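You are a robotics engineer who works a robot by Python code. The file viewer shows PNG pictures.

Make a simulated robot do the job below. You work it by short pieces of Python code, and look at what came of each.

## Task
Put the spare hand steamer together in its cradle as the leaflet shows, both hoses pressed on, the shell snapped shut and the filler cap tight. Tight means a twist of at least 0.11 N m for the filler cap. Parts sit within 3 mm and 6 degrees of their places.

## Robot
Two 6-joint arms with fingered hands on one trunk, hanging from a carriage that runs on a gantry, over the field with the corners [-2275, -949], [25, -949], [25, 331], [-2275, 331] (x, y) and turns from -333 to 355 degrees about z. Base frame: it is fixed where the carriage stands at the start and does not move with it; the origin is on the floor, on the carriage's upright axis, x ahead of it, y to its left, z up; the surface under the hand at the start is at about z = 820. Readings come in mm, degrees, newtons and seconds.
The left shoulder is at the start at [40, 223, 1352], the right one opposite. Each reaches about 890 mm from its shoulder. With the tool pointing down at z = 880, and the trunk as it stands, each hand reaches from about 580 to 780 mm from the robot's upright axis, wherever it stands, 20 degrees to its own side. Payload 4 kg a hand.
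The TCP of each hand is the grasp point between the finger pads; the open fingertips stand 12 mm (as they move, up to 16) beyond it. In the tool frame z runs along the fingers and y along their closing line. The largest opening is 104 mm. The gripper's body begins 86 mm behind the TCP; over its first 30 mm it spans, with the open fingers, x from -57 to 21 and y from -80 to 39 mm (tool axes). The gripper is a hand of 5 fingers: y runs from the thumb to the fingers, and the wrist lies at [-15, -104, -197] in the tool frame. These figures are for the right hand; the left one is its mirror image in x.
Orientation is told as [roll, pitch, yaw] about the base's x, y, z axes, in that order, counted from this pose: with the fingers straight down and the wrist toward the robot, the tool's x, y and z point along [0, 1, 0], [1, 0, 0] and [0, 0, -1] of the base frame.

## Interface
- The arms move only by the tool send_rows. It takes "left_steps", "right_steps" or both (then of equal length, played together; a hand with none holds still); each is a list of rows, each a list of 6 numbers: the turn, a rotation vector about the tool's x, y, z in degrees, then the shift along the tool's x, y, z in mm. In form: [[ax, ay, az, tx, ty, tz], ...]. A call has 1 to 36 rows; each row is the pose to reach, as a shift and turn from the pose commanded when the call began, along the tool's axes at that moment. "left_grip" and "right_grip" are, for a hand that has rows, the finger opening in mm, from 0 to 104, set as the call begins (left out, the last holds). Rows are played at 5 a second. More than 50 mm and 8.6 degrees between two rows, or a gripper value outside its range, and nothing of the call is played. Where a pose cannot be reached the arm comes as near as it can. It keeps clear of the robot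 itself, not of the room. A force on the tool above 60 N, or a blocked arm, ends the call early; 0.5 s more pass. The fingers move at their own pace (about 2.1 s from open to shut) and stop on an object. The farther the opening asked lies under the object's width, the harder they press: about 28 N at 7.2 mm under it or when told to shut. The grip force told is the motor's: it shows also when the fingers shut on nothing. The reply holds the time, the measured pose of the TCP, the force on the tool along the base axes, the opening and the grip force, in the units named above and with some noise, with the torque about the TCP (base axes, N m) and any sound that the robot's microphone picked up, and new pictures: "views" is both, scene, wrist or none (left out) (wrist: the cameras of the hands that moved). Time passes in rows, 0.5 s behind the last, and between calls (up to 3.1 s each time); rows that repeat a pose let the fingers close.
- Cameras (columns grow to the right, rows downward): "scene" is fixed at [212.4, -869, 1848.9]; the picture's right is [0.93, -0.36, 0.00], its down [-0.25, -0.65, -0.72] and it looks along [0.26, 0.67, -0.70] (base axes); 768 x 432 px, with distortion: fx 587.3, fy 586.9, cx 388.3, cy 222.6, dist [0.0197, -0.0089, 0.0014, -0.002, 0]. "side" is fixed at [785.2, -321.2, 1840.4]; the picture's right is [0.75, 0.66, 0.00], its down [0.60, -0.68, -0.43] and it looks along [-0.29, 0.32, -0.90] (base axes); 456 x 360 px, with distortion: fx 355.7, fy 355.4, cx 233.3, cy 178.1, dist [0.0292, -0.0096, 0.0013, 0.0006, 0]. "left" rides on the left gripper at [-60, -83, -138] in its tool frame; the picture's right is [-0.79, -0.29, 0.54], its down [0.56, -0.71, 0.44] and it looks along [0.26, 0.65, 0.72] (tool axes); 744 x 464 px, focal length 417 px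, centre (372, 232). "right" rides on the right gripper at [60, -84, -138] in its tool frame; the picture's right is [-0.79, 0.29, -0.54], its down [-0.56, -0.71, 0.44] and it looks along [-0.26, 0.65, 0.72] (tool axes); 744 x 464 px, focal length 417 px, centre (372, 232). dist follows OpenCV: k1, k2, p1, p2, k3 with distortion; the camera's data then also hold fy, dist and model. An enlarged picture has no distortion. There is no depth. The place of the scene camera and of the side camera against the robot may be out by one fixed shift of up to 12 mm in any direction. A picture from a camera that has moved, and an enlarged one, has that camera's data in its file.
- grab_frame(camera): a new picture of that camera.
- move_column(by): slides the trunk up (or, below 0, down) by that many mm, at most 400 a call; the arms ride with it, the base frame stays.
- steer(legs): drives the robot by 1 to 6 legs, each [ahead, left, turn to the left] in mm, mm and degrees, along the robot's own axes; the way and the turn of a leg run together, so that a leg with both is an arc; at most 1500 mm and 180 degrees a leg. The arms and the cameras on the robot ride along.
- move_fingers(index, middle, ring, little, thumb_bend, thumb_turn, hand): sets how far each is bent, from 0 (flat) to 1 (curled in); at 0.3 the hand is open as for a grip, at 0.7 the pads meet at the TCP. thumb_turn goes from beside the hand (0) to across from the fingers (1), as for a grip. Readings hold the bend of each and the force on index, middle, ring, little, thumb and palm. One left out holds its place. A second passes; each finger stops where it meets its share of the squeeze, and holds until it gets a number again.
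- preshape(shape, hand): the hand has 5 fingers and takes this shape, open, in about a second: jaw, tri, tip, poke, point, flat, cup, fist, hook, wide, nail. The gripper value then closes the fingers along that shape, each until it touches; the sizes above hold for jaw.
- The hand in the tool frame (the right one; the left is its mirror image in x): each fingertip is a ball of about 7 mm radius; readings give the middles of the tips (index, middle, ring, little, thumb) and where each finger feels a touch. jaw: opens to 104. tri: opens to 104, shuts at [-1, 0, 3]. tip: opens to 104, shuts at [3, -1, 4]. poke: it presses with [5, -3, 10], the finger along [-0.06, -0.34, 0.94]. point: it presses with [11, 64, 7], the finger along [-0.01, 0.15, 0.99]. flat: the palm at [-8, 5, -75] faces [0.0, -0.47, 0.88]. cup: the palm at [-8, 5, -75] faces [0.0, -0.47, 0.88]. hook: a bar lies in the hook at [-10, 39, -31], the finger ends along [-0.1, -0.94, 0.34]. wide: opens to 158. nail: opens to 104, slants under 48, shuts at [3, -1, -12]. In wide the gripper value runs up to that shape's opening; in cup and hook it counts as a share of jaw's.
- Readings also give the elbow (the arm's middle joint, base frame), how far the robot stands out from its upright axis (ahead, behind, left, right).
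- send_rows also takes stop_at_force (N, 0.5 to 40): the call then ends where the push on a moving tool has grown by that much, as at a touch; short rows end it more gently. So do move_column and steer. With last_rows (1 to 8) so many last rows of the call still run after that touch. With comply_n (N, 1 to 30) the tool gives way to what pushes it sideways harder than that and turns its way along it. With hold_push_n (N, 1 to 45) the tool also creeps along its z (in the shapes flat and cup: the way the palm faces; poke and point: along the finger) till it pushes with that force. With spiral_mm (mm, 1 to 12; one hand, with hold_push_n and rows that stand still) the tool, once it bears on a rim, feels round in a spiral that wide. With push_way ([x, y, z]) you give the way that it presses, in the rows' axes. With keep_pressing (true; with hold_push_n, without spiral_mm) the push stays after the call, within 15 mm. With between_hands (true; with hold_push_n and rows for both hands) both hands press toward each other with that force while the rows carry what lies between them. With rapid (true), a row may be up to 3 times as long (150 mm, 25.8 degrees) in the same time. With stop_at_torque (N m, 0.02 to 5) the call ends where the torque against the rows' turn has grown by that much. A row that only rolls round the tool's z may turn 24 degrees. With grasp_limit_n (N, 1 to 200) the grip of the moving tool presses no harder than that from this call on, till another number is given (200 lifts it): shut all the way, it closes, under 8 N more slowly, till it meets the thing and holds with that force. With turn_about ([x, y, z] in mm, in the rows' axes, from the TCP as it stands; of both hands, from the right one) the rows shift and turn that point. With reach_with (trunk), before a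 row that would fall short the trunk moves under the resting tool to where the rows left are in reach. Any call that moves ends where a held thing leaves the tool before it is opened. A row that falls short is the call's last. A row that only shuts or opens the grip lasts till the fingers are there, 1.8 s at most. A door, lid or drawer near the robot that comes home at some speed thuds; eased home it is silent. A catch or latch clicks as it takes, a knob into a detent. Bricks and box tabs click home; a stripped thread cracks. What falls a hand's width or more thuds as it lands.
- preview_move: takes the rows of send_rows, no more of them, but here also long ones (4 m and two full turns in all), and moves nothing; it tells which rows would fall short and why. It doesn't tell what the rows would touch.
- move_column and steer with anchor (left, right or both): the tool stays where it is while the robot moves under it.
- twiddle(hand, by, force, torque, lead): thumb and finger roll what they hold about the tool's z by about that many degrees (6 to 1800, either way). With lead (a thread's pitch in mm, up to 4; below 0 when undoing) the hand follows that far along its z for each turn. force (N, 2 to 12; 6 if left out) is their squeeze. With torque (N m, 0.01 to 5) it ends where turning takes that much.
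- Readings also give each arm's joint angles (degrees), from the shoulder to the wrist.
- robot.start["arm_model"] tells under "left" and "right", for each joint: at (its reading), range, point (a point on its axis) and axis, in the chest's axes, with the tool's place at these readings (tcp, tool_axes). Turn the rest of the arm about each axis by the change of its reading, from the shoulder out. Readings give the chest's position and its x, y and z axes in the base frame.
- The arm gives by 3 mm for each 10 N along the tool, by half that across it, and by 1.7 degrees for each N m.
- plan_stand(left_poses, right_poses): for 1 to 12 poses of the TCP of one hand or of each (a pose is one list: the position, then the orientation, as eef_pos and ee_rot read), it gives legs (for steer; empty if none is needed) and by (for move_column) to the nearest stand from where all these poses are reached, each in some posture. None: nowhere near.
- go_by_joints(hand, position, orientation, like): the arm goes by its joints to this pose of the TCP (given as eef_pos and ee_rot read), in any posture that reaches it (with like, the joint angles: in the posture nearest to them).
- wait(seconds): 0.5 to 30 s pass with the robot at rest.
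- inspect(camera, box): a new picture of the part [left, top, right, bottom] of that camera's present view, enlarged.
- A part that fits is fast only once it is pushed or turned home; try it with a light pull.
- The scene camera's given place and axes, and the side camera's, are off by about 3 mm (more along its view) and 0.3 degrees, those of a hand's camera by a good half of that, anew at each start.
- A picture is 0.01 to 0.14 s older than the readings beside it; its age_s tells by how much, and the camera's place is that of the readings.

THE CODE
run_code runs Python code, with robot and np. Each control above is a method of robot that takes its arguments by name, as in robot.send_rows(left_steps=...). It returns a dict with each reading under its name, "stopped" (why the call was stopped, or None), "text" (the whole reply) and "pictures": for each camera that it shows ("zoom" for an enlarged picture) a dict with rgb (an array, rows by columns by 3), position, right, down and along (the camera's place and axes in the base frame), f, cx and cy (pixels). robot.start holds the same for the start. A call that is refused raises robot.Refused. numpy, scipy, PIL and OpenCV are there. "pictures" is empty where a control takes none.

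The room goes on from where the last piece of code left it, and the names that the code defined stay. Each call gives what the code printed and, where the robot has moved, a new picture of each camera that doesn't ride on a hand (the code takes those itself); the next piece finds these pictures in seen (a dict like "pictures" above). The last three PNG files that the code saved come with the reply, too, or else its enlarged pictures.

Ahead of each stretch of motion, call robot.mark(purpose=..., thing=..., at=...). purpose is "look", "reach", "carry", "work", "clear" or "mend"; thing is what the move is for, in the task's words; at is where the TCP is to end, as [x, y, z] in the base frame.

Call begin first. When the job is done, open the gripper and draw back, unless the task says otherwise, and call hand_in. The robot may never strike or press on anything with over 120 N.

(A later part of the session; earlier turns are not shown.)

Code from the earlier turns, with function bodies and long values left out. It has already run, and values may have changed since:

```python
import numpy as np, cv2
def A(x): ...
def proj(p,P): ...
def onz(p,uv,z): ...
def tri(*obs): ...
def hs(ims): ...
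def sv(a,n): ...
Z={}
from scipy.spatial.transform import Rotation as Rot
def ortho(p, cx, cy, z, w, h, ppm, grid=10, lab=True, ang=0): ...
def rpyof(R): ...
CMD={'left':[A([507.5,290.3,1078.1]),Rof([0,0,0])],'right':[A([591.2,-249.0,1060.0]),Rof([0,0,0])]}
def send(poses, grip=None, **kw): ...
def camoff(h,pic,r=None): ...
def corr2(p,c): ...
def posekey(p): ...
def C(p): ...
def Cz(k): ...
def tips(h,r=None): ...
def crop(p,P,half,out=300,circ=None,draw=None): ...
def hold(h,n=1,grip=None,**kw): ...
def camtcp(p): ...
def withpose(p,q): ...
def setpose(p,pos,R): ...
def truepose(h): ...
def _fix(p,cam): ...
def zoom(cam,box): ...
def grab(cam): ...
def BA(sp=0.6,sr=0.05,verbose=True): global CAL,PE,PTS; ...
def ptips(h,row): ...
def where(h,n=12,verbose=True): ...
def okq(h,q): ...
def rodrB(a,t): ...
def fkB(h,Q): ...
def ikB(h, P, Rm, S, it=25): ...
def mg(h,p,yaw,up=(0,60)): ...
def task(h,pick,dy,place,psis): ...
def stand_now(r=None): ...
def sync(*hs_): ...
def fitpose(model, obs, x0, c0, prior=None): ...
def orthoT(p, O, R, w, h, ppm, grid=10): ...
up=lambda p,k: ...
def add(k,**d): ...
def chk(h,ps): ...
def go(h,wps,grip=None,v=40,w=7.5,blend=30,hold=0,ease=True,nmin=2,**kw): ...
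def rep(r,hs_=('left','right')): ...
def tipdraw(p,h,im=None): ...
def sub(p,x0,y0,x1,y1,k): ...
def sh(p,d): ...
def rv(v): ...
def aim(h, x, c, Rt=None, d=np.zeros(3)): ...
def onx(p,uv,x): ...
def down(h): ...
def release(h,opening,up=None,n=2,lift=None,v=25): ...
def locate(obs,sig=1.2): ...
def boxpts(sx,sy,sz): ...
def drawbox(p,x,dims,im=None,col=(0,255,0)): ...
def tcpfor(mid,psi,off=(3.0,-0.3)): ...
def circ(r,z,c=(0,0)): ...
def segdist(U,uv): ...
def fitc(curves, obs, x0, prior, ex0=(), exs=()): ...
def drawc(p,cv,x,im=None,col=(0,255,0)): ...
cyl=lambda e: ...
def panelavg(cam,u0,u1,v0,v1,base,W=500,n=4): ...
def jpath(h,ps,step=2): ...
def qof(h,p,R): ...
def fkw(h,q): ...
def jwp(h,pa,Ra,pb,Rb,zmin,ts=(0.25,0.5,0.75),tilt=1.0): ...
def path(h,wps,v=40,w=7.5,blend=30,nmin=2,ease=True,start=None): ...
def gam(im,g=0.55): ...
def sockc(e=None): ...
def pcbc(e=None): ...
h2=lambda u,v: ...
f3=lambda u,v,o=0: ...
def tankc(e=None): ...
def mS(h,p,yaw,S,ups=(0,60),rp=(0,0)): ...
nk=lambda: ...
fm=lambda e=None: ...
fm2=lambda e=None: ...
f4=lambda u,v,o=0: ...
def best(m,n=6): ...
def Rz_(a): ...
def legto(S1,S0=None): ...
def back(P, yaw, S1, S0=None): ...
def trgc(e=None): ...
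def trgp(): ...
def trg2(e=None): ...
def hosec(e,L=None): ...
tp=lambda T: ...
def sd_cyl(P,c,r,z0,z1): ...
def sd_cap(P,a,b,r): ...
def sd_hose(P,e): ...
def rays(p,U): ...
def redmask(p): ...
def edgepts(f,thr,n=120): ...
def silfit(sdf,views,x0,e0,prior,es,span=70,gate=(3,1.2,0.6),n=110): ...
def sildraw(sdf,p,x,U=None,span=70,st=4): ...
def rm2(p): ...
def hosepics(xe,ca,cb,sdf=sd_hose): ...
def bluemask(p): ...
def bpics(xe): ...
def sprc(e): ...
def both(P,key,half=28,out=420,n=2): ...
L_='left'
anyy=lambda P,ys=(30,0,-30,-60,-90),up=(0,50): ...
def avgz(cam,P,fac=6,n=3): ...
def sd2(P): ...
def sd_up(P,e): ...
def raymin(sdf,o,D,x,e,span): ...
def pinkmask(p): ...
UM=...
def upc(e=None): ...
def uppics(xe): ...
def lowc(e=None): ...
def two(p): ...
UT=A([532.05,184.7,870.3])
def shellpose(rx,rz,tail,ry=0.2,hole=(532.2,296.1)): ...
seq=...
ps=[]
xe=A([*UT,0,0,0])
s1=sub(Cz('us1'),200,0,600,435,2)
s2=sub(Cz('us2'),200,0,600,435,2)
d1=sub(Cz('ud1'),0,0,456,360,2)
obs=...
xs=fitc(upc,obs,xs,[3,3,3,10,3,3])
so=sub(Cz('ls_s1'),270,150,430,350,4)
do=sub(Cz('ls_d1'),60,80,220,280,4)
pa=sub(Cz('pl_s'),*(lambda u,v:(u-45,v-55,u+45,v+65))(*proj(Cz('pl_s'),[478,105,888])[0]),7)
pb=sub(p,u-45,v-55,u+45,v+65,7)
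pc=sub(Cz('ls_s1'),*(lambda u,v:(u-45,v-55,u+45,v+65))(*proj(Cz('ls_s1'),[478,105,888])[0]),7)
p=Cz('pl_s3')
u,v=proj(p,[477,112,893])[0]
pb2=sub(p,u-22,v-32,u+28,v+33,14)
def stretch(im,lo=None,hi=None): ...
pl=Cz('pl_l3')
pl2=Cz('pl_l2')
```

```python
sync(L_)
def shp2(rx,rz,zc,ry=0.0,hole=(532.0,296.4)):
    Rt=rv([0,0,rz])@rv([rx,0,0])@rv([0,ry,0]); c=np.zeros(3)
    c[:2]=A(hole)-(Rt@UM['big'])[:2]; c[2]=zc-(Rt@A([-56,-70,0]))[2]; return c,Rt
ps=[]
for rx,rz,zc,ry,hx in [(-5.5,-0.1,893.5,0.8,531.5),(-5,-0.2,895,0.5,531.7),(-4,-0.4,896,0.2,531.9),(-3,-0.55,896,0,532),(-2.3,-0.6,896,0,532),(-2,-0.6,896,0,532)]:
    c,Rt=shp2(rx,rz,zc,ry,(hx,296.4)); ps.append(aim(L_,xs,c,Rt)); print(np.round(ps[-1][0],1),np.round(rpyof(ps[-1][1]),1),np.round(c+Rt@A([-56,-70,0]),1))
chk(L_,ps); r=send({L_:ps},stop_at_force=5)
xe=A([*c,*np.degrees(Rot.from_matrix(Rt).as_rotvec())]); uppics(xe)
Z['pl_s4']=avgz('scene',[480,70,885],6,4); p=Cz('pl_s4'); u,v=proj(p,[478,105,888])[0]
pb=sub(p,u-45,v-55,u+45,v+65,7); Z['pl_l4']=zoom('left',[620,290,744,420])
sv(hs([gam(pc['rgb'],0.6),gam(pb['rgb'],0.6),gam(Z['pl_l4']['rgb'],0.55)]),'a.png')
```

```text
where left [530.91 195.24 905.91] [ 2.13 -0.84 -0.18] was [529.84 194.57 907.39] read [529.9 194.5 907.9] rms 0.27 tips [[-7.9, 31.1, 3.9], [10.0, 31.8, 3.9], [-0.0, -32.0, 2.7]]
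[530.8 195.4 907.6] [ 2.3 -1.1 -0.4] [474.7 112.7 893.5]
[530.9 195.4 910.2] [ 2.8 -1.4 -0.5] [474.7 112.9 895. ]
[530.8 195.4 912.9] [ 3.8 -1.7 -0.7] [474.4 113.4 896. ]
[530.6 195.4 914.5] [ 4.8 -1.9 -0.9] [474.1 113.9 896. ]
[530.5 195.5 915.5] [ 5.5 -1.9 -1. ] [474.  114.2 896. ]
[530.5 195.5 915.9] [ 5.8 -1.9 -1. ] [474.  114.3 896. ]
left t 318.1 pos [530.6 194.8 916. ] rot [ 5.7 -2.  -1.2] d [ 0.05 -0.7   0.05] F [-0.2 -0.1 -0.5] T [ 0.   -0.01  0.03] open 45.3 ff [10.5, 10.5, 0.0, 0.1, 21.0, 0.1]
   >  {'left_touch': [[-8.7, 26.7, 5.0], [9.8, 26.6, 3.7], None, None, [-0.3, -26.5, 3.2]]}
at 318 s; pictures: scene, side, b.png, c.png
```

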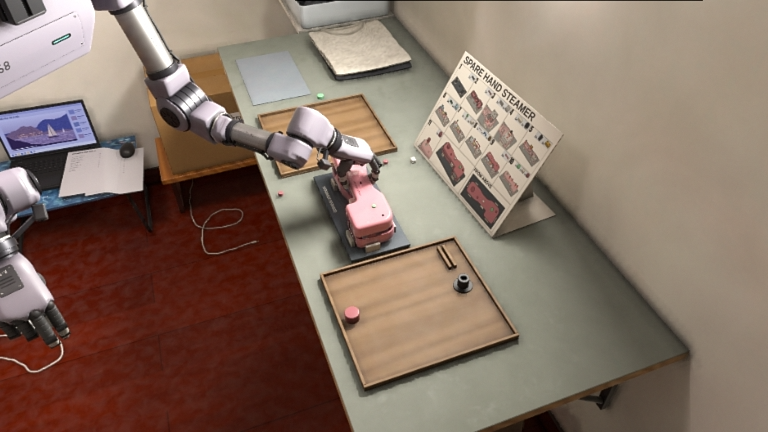

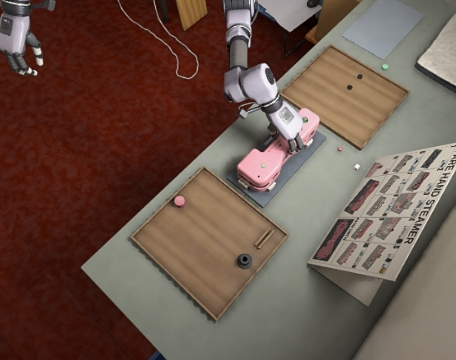

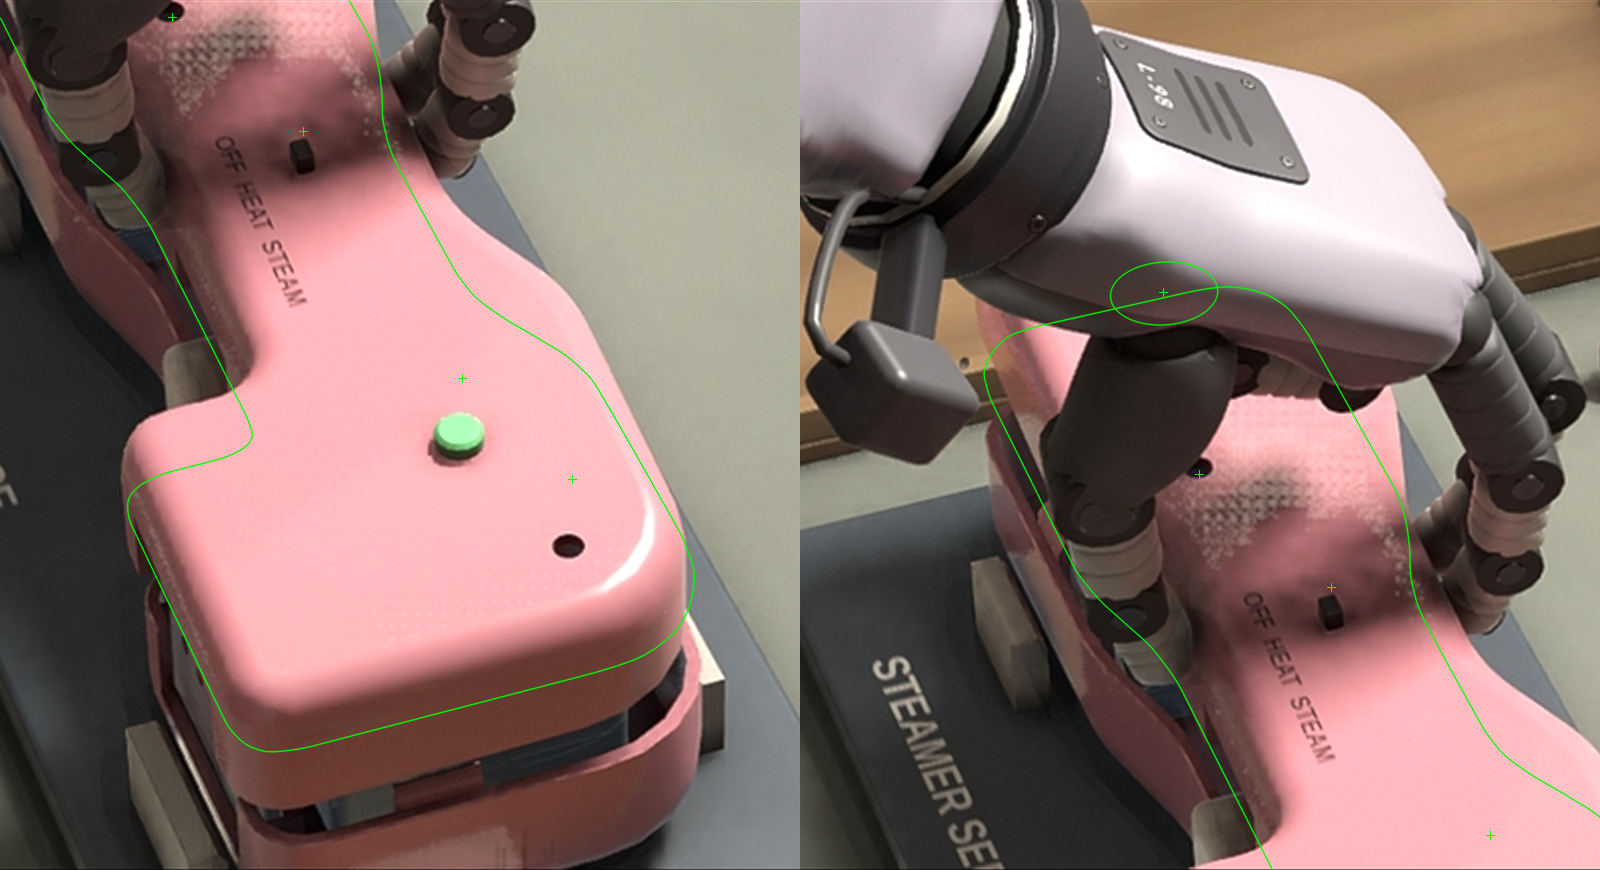

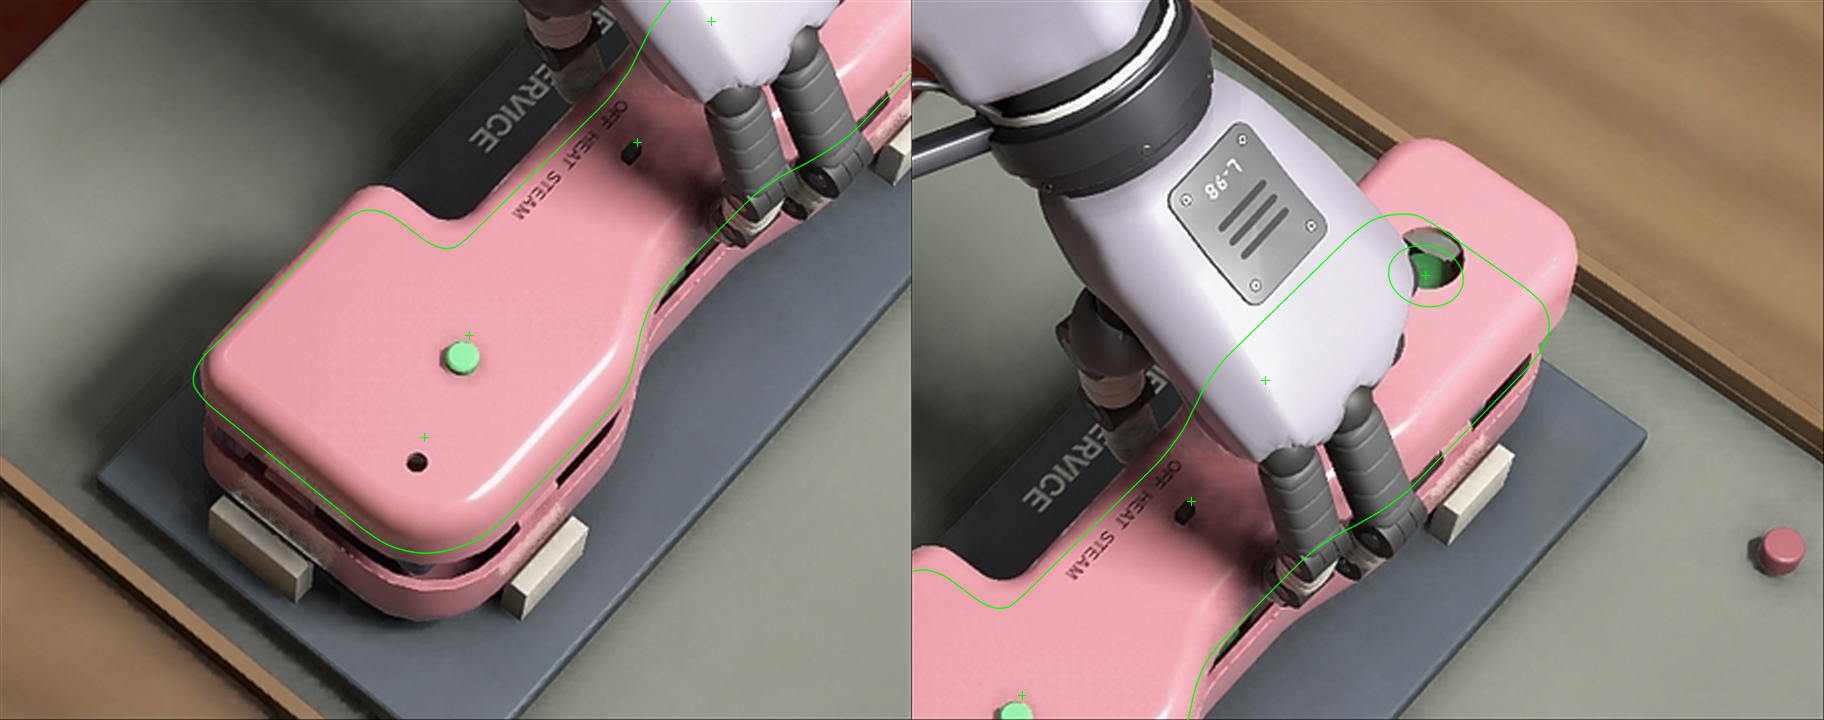

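```python
s1=sub(Cz('us1'),200,0,600,435,2); s2=sub(Cz('us2'),200,0,600,435,2); d1=sub(Cz('ud1'),0,0,456,360,2); d2=sub(Cz('ud2'),0,0,456,360,2)
obs=[(s1,'led',[(459,431)]),(s1,'h2',[(569,546)]),(s1,'stub',[(301,148)]),(s2,'h1',[(1198-800,467)]),(d1,'led',[(462,357)]),(d1,'h2',[(417,462)]),(d1,'stub',[(631,150)]),(d2,'bigc',[(1464-912,260),(1432-912,227),(1437-912,290),(1403-912,240),(1455-912,238)])]
xs=fitc(upc,obs,[531,186,892,3,0,-0.6],[3,3,5,10,3,3])
print({k:np.round(xs[:3]+rv(xs[3:])@v,1) for k,v in UM.items()})
print('rim',[np.round(xs[:3]+rv(xs[3:])@A([-56,y-185,0]),1) for y in(45,55,117,335)])
sv(hs([gam(pc['rgb'],0.6),gam(pb['rgb'],0.6),gam(Z['pl_l4']['rgb'],0.55)]),'d.png')
```

```text
fit [530.21 186.45 890.56   4.37  -0.29  -0.85] res [0.3, 0.1, -0.0, -0.2, 0.4, 0.3, 0.1, 0.4, -0.1, -0.2, -0.2, -0.2, 0.2, -0.1, 0.8, -0.1, 0.5, 1.3, 0.2]
{'big': array([531.8, 295.5, 929.9]), 'h1': array([518.8, 231.2, 925.2]), 'stub': array([529.9, 178.7, 926.1]), 'led': array([533.9,  95.6, 918. ]), 'h2': array([544.5,  63.1, 912.6])}
rim [array([472.2,  47.7, 879.6]), array([472.3,  57.7, 880.4]), array([473.2, 119.5, 885.1]), array([476.4, 336.8, 901.7])]
at 318 s; pictures: none, as the robot has not moved
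```

```python
u,v=proj(Cz('pl_s4'),[478,90,880])[0]
pb=sub(Cz('pl_s4'),u-45,v-65,u+65,v+85,6)
sv(hs([gam(pb['rgb'],0.6),gam(Z['pl_l4']['rgb'],0.55)]),'a.png')
```

```text
at 318 s; pictures: a.png
```

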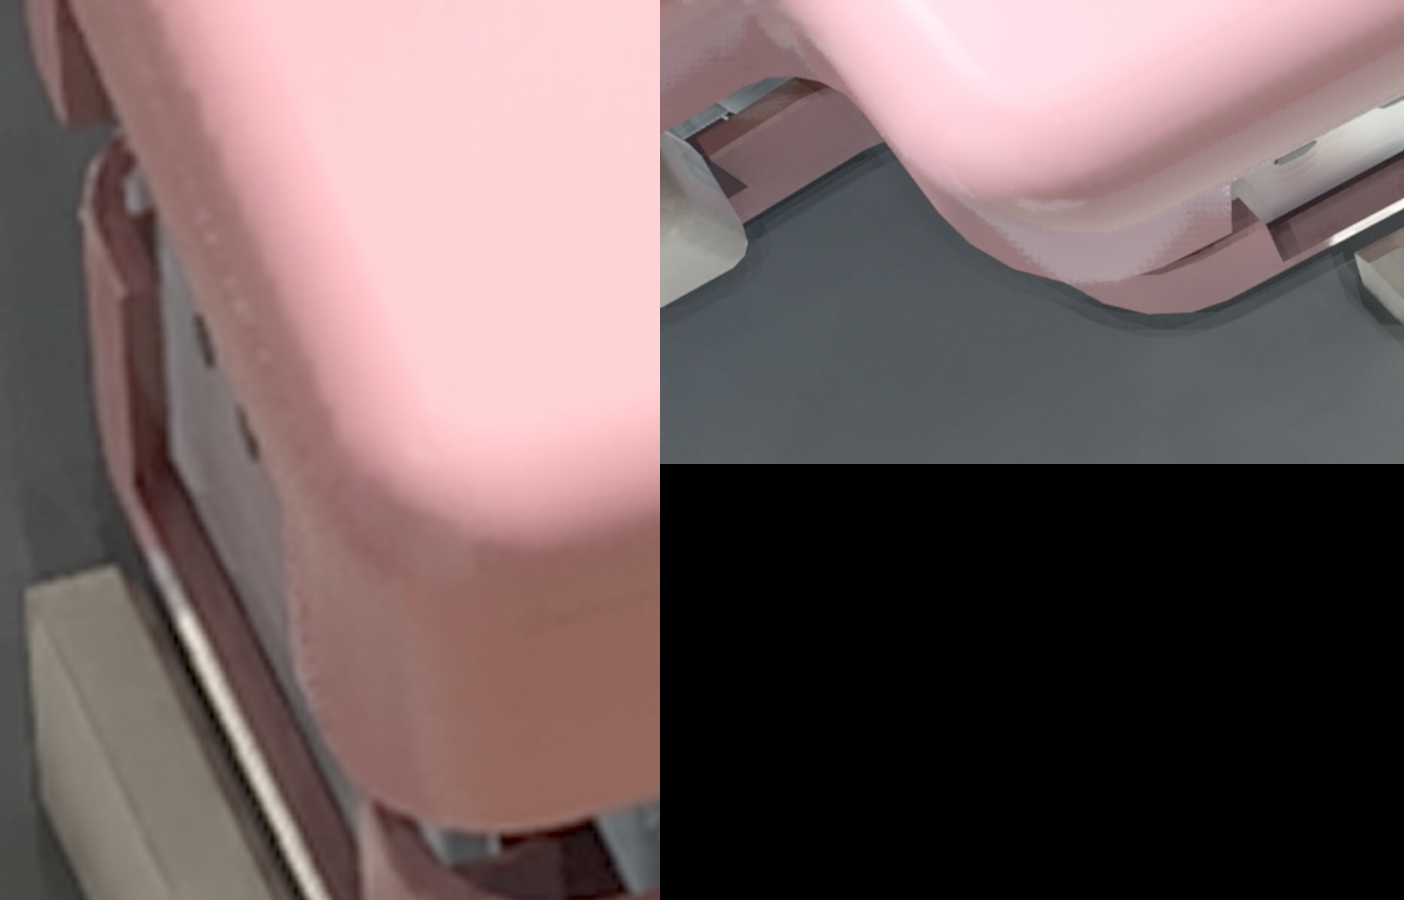

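```python
pl=Cz('pl_l4')
lo=tri((pb,(126,290)),(pl,(605,224))); hi=tri((pb,(68,125)),(pl,(571,233))); print(lo,hi,'model',xs[:3]+rv(xs[3:])@A([473.9-532,111.9-185,0]))
sync(L_)
def shp3(rx,rz,zh,ry=0.0,hole=(532.1,296.2)):
    Rt=rv([0,0,rz])@rv([rx,0,0])@rv([0,ry,0]); c=np.zeros(3)
    c[:2]=A(hole)-(Rt@UM['big'])[:2]; c[2]=zh-(Rt@A([0,-140,0]))[2]; return c,Rt
ps=[]
for rx,rz,zh in [(3.9,-0.7,880.3),(3.2,-0.55,880.5),(2.5,-0.45,880.6),(1.8,-0.35,880.6),(1.1,-0.25,880.6),(0.5,-0.2,880.3),(0,-0.15,879.5)]:
    c,Rt=shp3(rx,rz,zh); ps.append(aim(L_,xs,c,Rt)); print(np.round(ps[-1][0],1),np.round(rpyof(ps[-1][1]),1),np.round(c+Rt@A([-56,-70,0]),1),np.round(c,1))
chk(L_,ps)
robot.mark(purpose='carry',thing='upper shell',at=[531.9,195.3,893.5])
r=send({L_:ps},stop_at_force=4)
xe=A([*c,*np.degrees(Rot.from_matrix(Rt).as_rotvec())]); uppics(xe)
```

```text
(array([474.68, 111.47, 870.95]), [0.1, 0.1]) (array([472.58, 114.84, 883.9 ]), [0.2, 0.2]) model [471.04 114.45 884.72]
where left [530.65 195.44 915.7 ] [ 5.75 -1.88 -0.96] was [530.55 195.5  915.95] read [530.6 194.8 916. ] rms 0.28 tips [[-8.0, 31.1, 3.7], [10.0, 32.1, 3.6], [0.0, -32.0, 2.6]]
[531.2 196.1 914.9] [ 5.3 -1.6 -0.8] [473.8 117.7 885.1] [530.7 186.9 889.8]
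[531.5 195.9 913.3] [ 4.6 -1.6 -0.6] [474.3 117.1 884.4] [530.9 186.4 888.3]
[531.6 195.8 911.5] [ 3.9 -1.6 -0.5] [474.6 116.5 883.7] [531.1 186.  886.7]
[531.8 195.6 909.7] [ 3.2 -1.6 -0.4] [474.9 115.9 882.8] [531.3 185.5 885. ]
[532.  195.5 907.9] [ 2.5 -1.6 -0.3] [475.2 115.4 881.9] [531.5 185.1 883.3]
[532.1 195.4 906. ] [ 1.9 -1.6 -0.2] [475.4 115.  880.9] [531.6 184.8 881.5]
[532.2 195.4 903.9] [ 1.4 -1.6 -0.1] [475.5 114.6 879.5] [531.7 184.5 879.5]
left t 320.0 pos [530.6 195.3 902.8] rot [ 1.3 -1.4  0. ] d [-1.56 -0.09 -1.09] F [-0.2 -0.1 -0.7] T [-0.02  0.01  0.01] open 45.1 ff [10.1, 10.5, 0.0, 0.0, 20.8, 0.1]
   >  {'left_touch': [[-7.9, 26.8, 4.1], [10.1, 27.0, 4.2], None, None, [0.3, -26.9, 3.0]]}
at 320 s; pictures: scene, side, a.png, b.png, c.png
```

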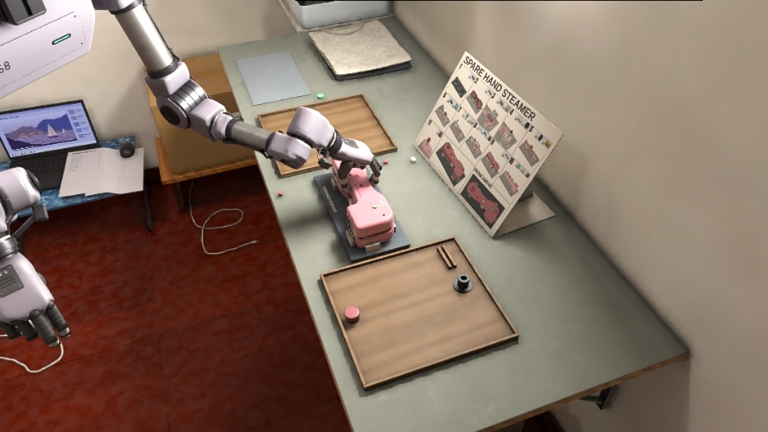

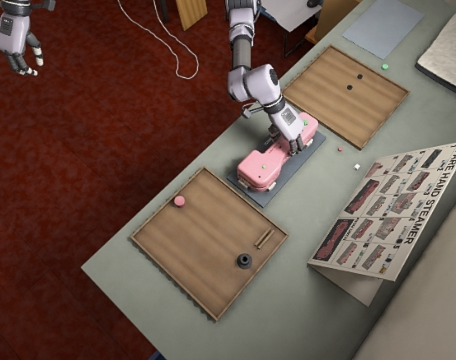

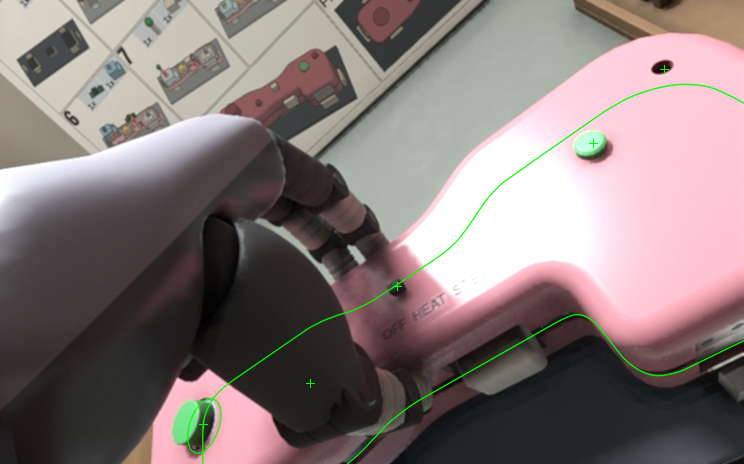

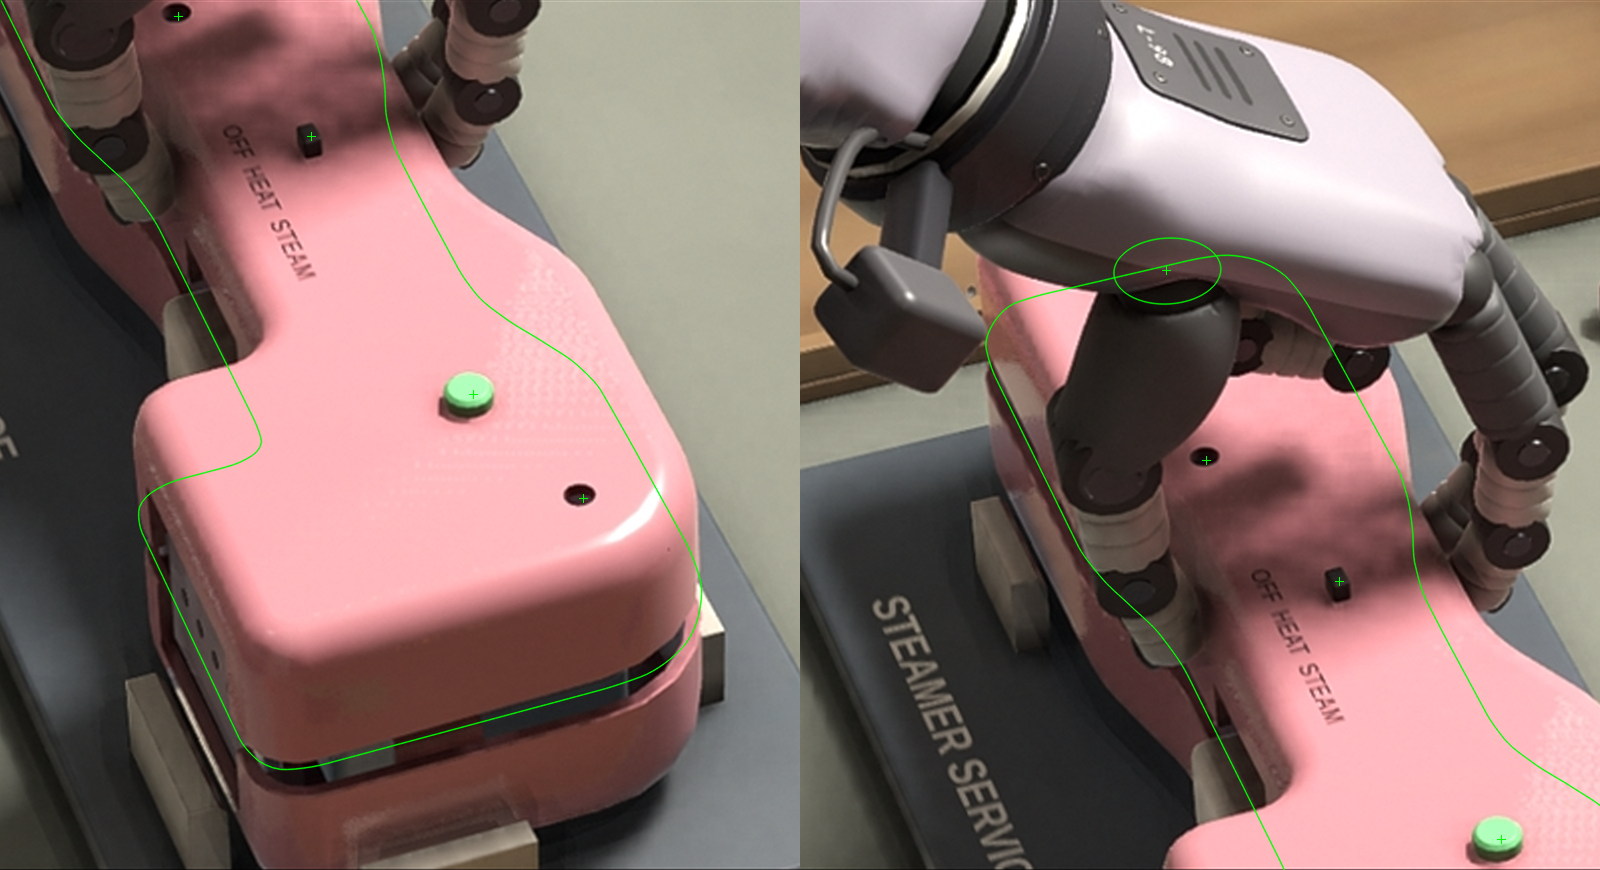

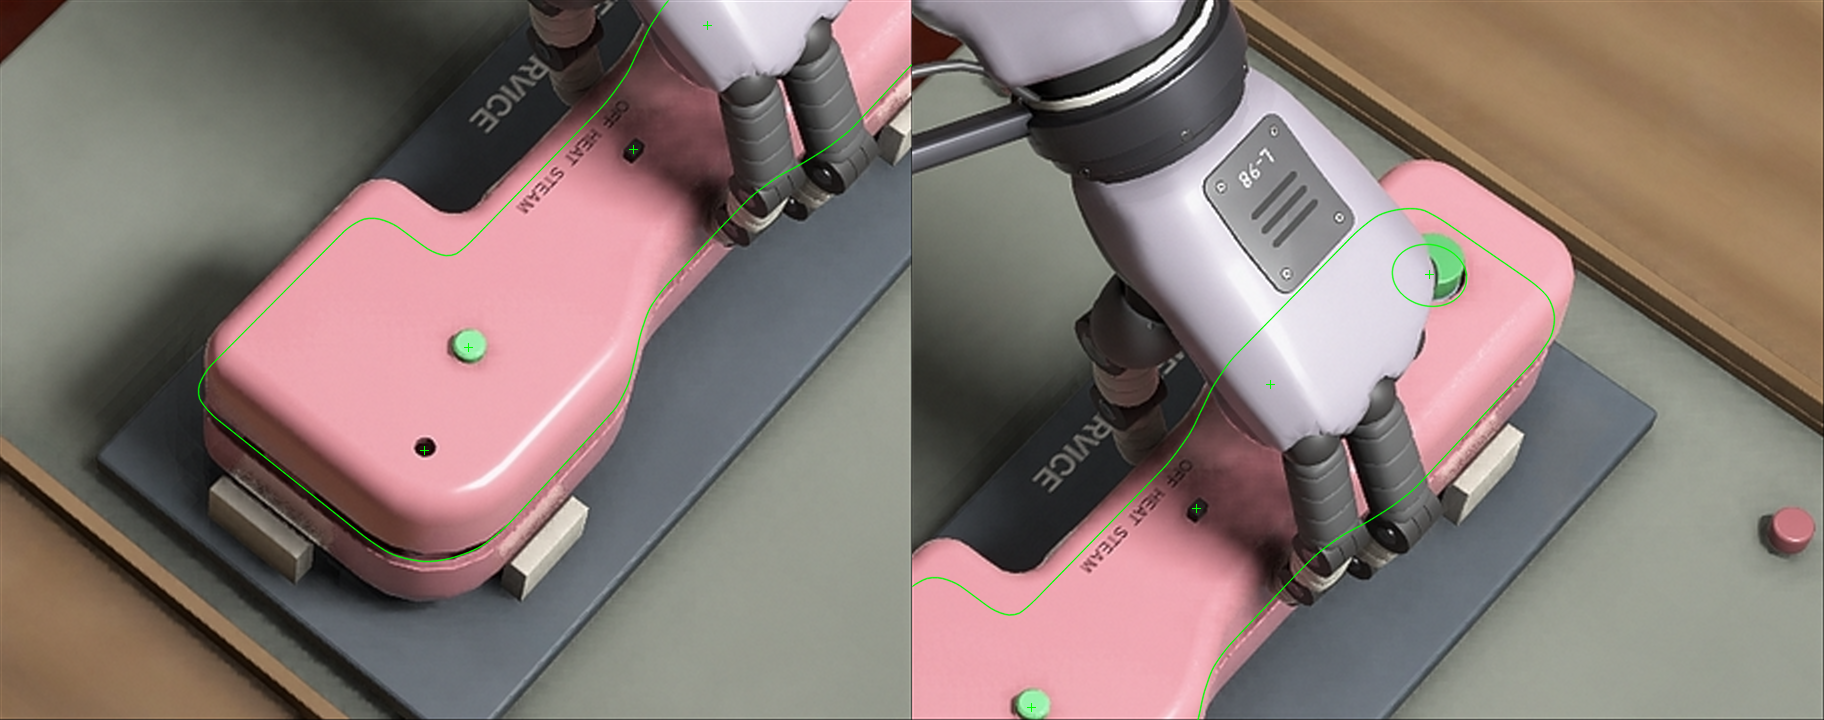

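```python
p0,R=CMD[L_]
ps=[(p0+A([0.1,-0.7*min(1,k/1.5),-1.5*k]),R) for k in range(1,9)]
chk(L_,ps); r=send({L_:ps},stop_at_force=5)
xe=A([*UT,0,0,0]); uppics(xe)
```

```text
left t 322.0 pos [532.5 194.7 894.7] rot [ 1.3 -1.3  0. ] d [0.24 0.01 2.81] F [-0.4  0.2  1.8] T [0.02 0.16 0.03] open 45.2 ff [10.1, 10.3, 0.0, 0.0, 20.7, 0.0]
   >  {'left_touch': [[-8.2, 26.4, 4.3], [10.0, 26.7, 4.4], None, None, [-0.2, -26.5, 3.1]]}
at 322 s; pictures: scene, side, a.png, b.png, c.png
```

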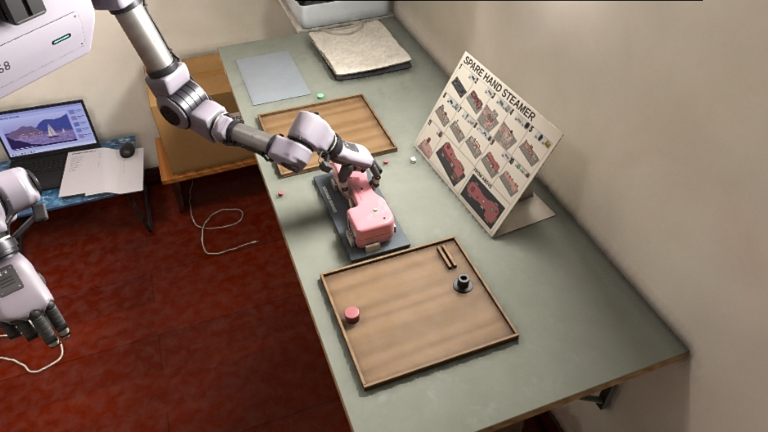

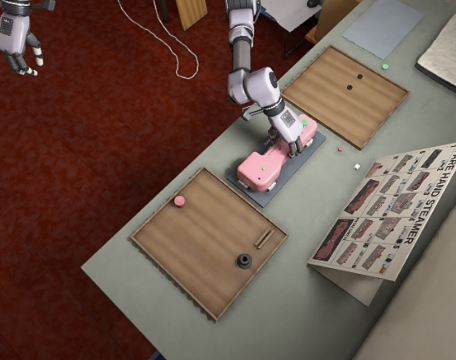

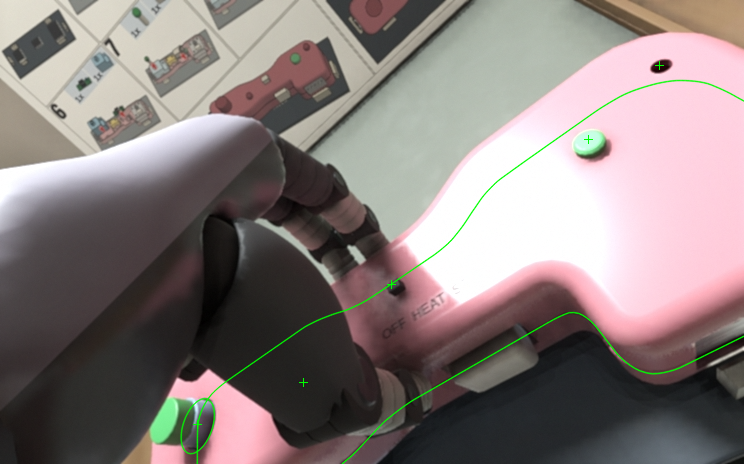

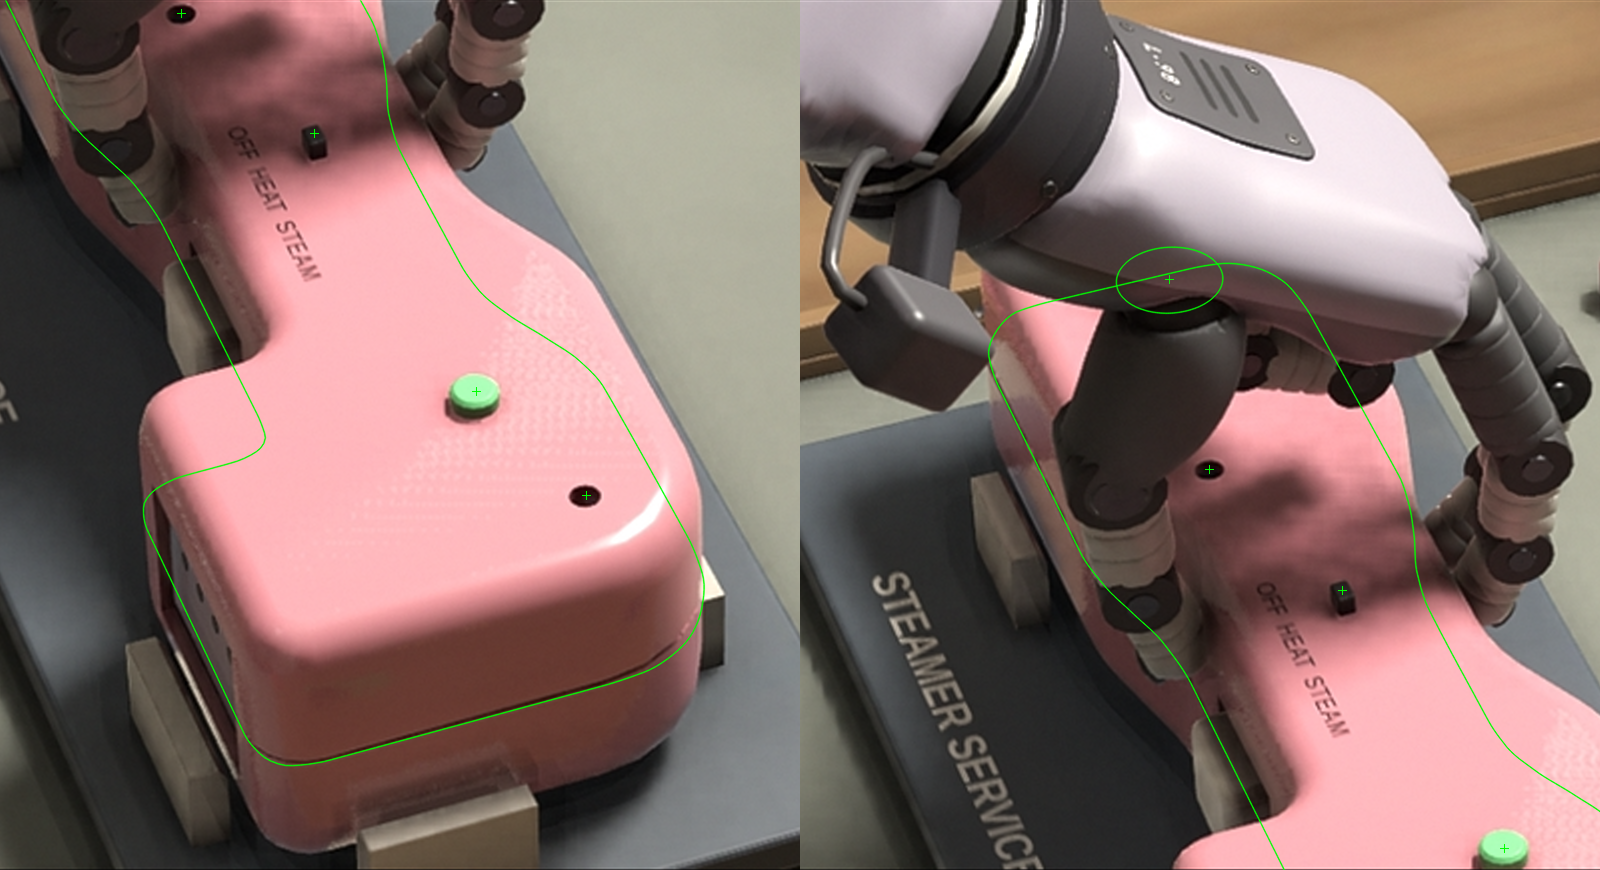

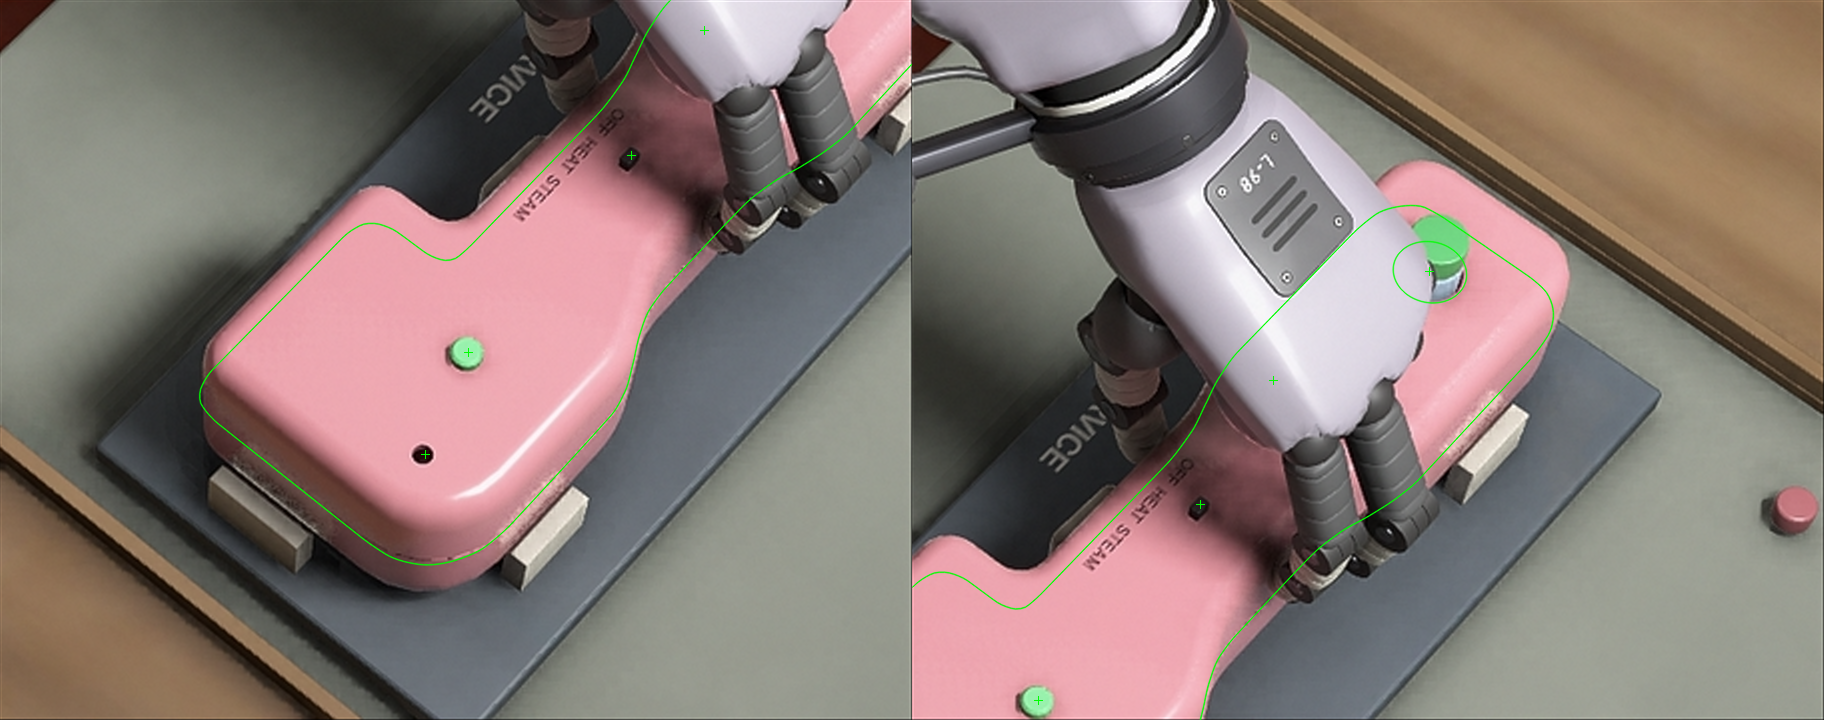

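```python
robot.mark(purpose='work',thing='upper shell',at=[532.3,194.7,893])
p0,R=CMD[L_]; R2=rv([-0.3,0.9,0])@R
r=send({L_:[(p0,R2)]*9},36,grasp_limit_n=38,hold_push_n=25,push_way=down(L_))
print(r['text'][-200:])
uppics(xe)
```

```text
left t 324.0 pos [534.1 194.5 890. ] rot [ 0.8 -1.   0.2] d [-1.16  0.6   7.06] F [-7.3  4.3 23.5] T [0.04 0.3  0.18] open 44.3 ff [11.9, 12.5, 0.0, 0.0, 31.9, 0.0]
   >  {'left_mean force': [-7.31, 4.12, 22.7], 'left_touch': [[-8.3, 24.6, 3.0], [9.3, 25.2, 2.6], None, None, [1.1, -29.2, 2.9]], 'heard': 'snap'}
[-90.2, 306.1, -50.1]
stands out: [537.0, 94.0, 465.0, 365.0]
chest position: [-87.5, 308.4, 1434.3]
chest axes: [[0.6436, -0.7653, 0.0], [0.7653, 0.6436, 0.0008], [-0.0006, -0.0004, 1.0]]
heard: snap
at 324 s; pictures: scene, side, a.png, b.png, c.png
```

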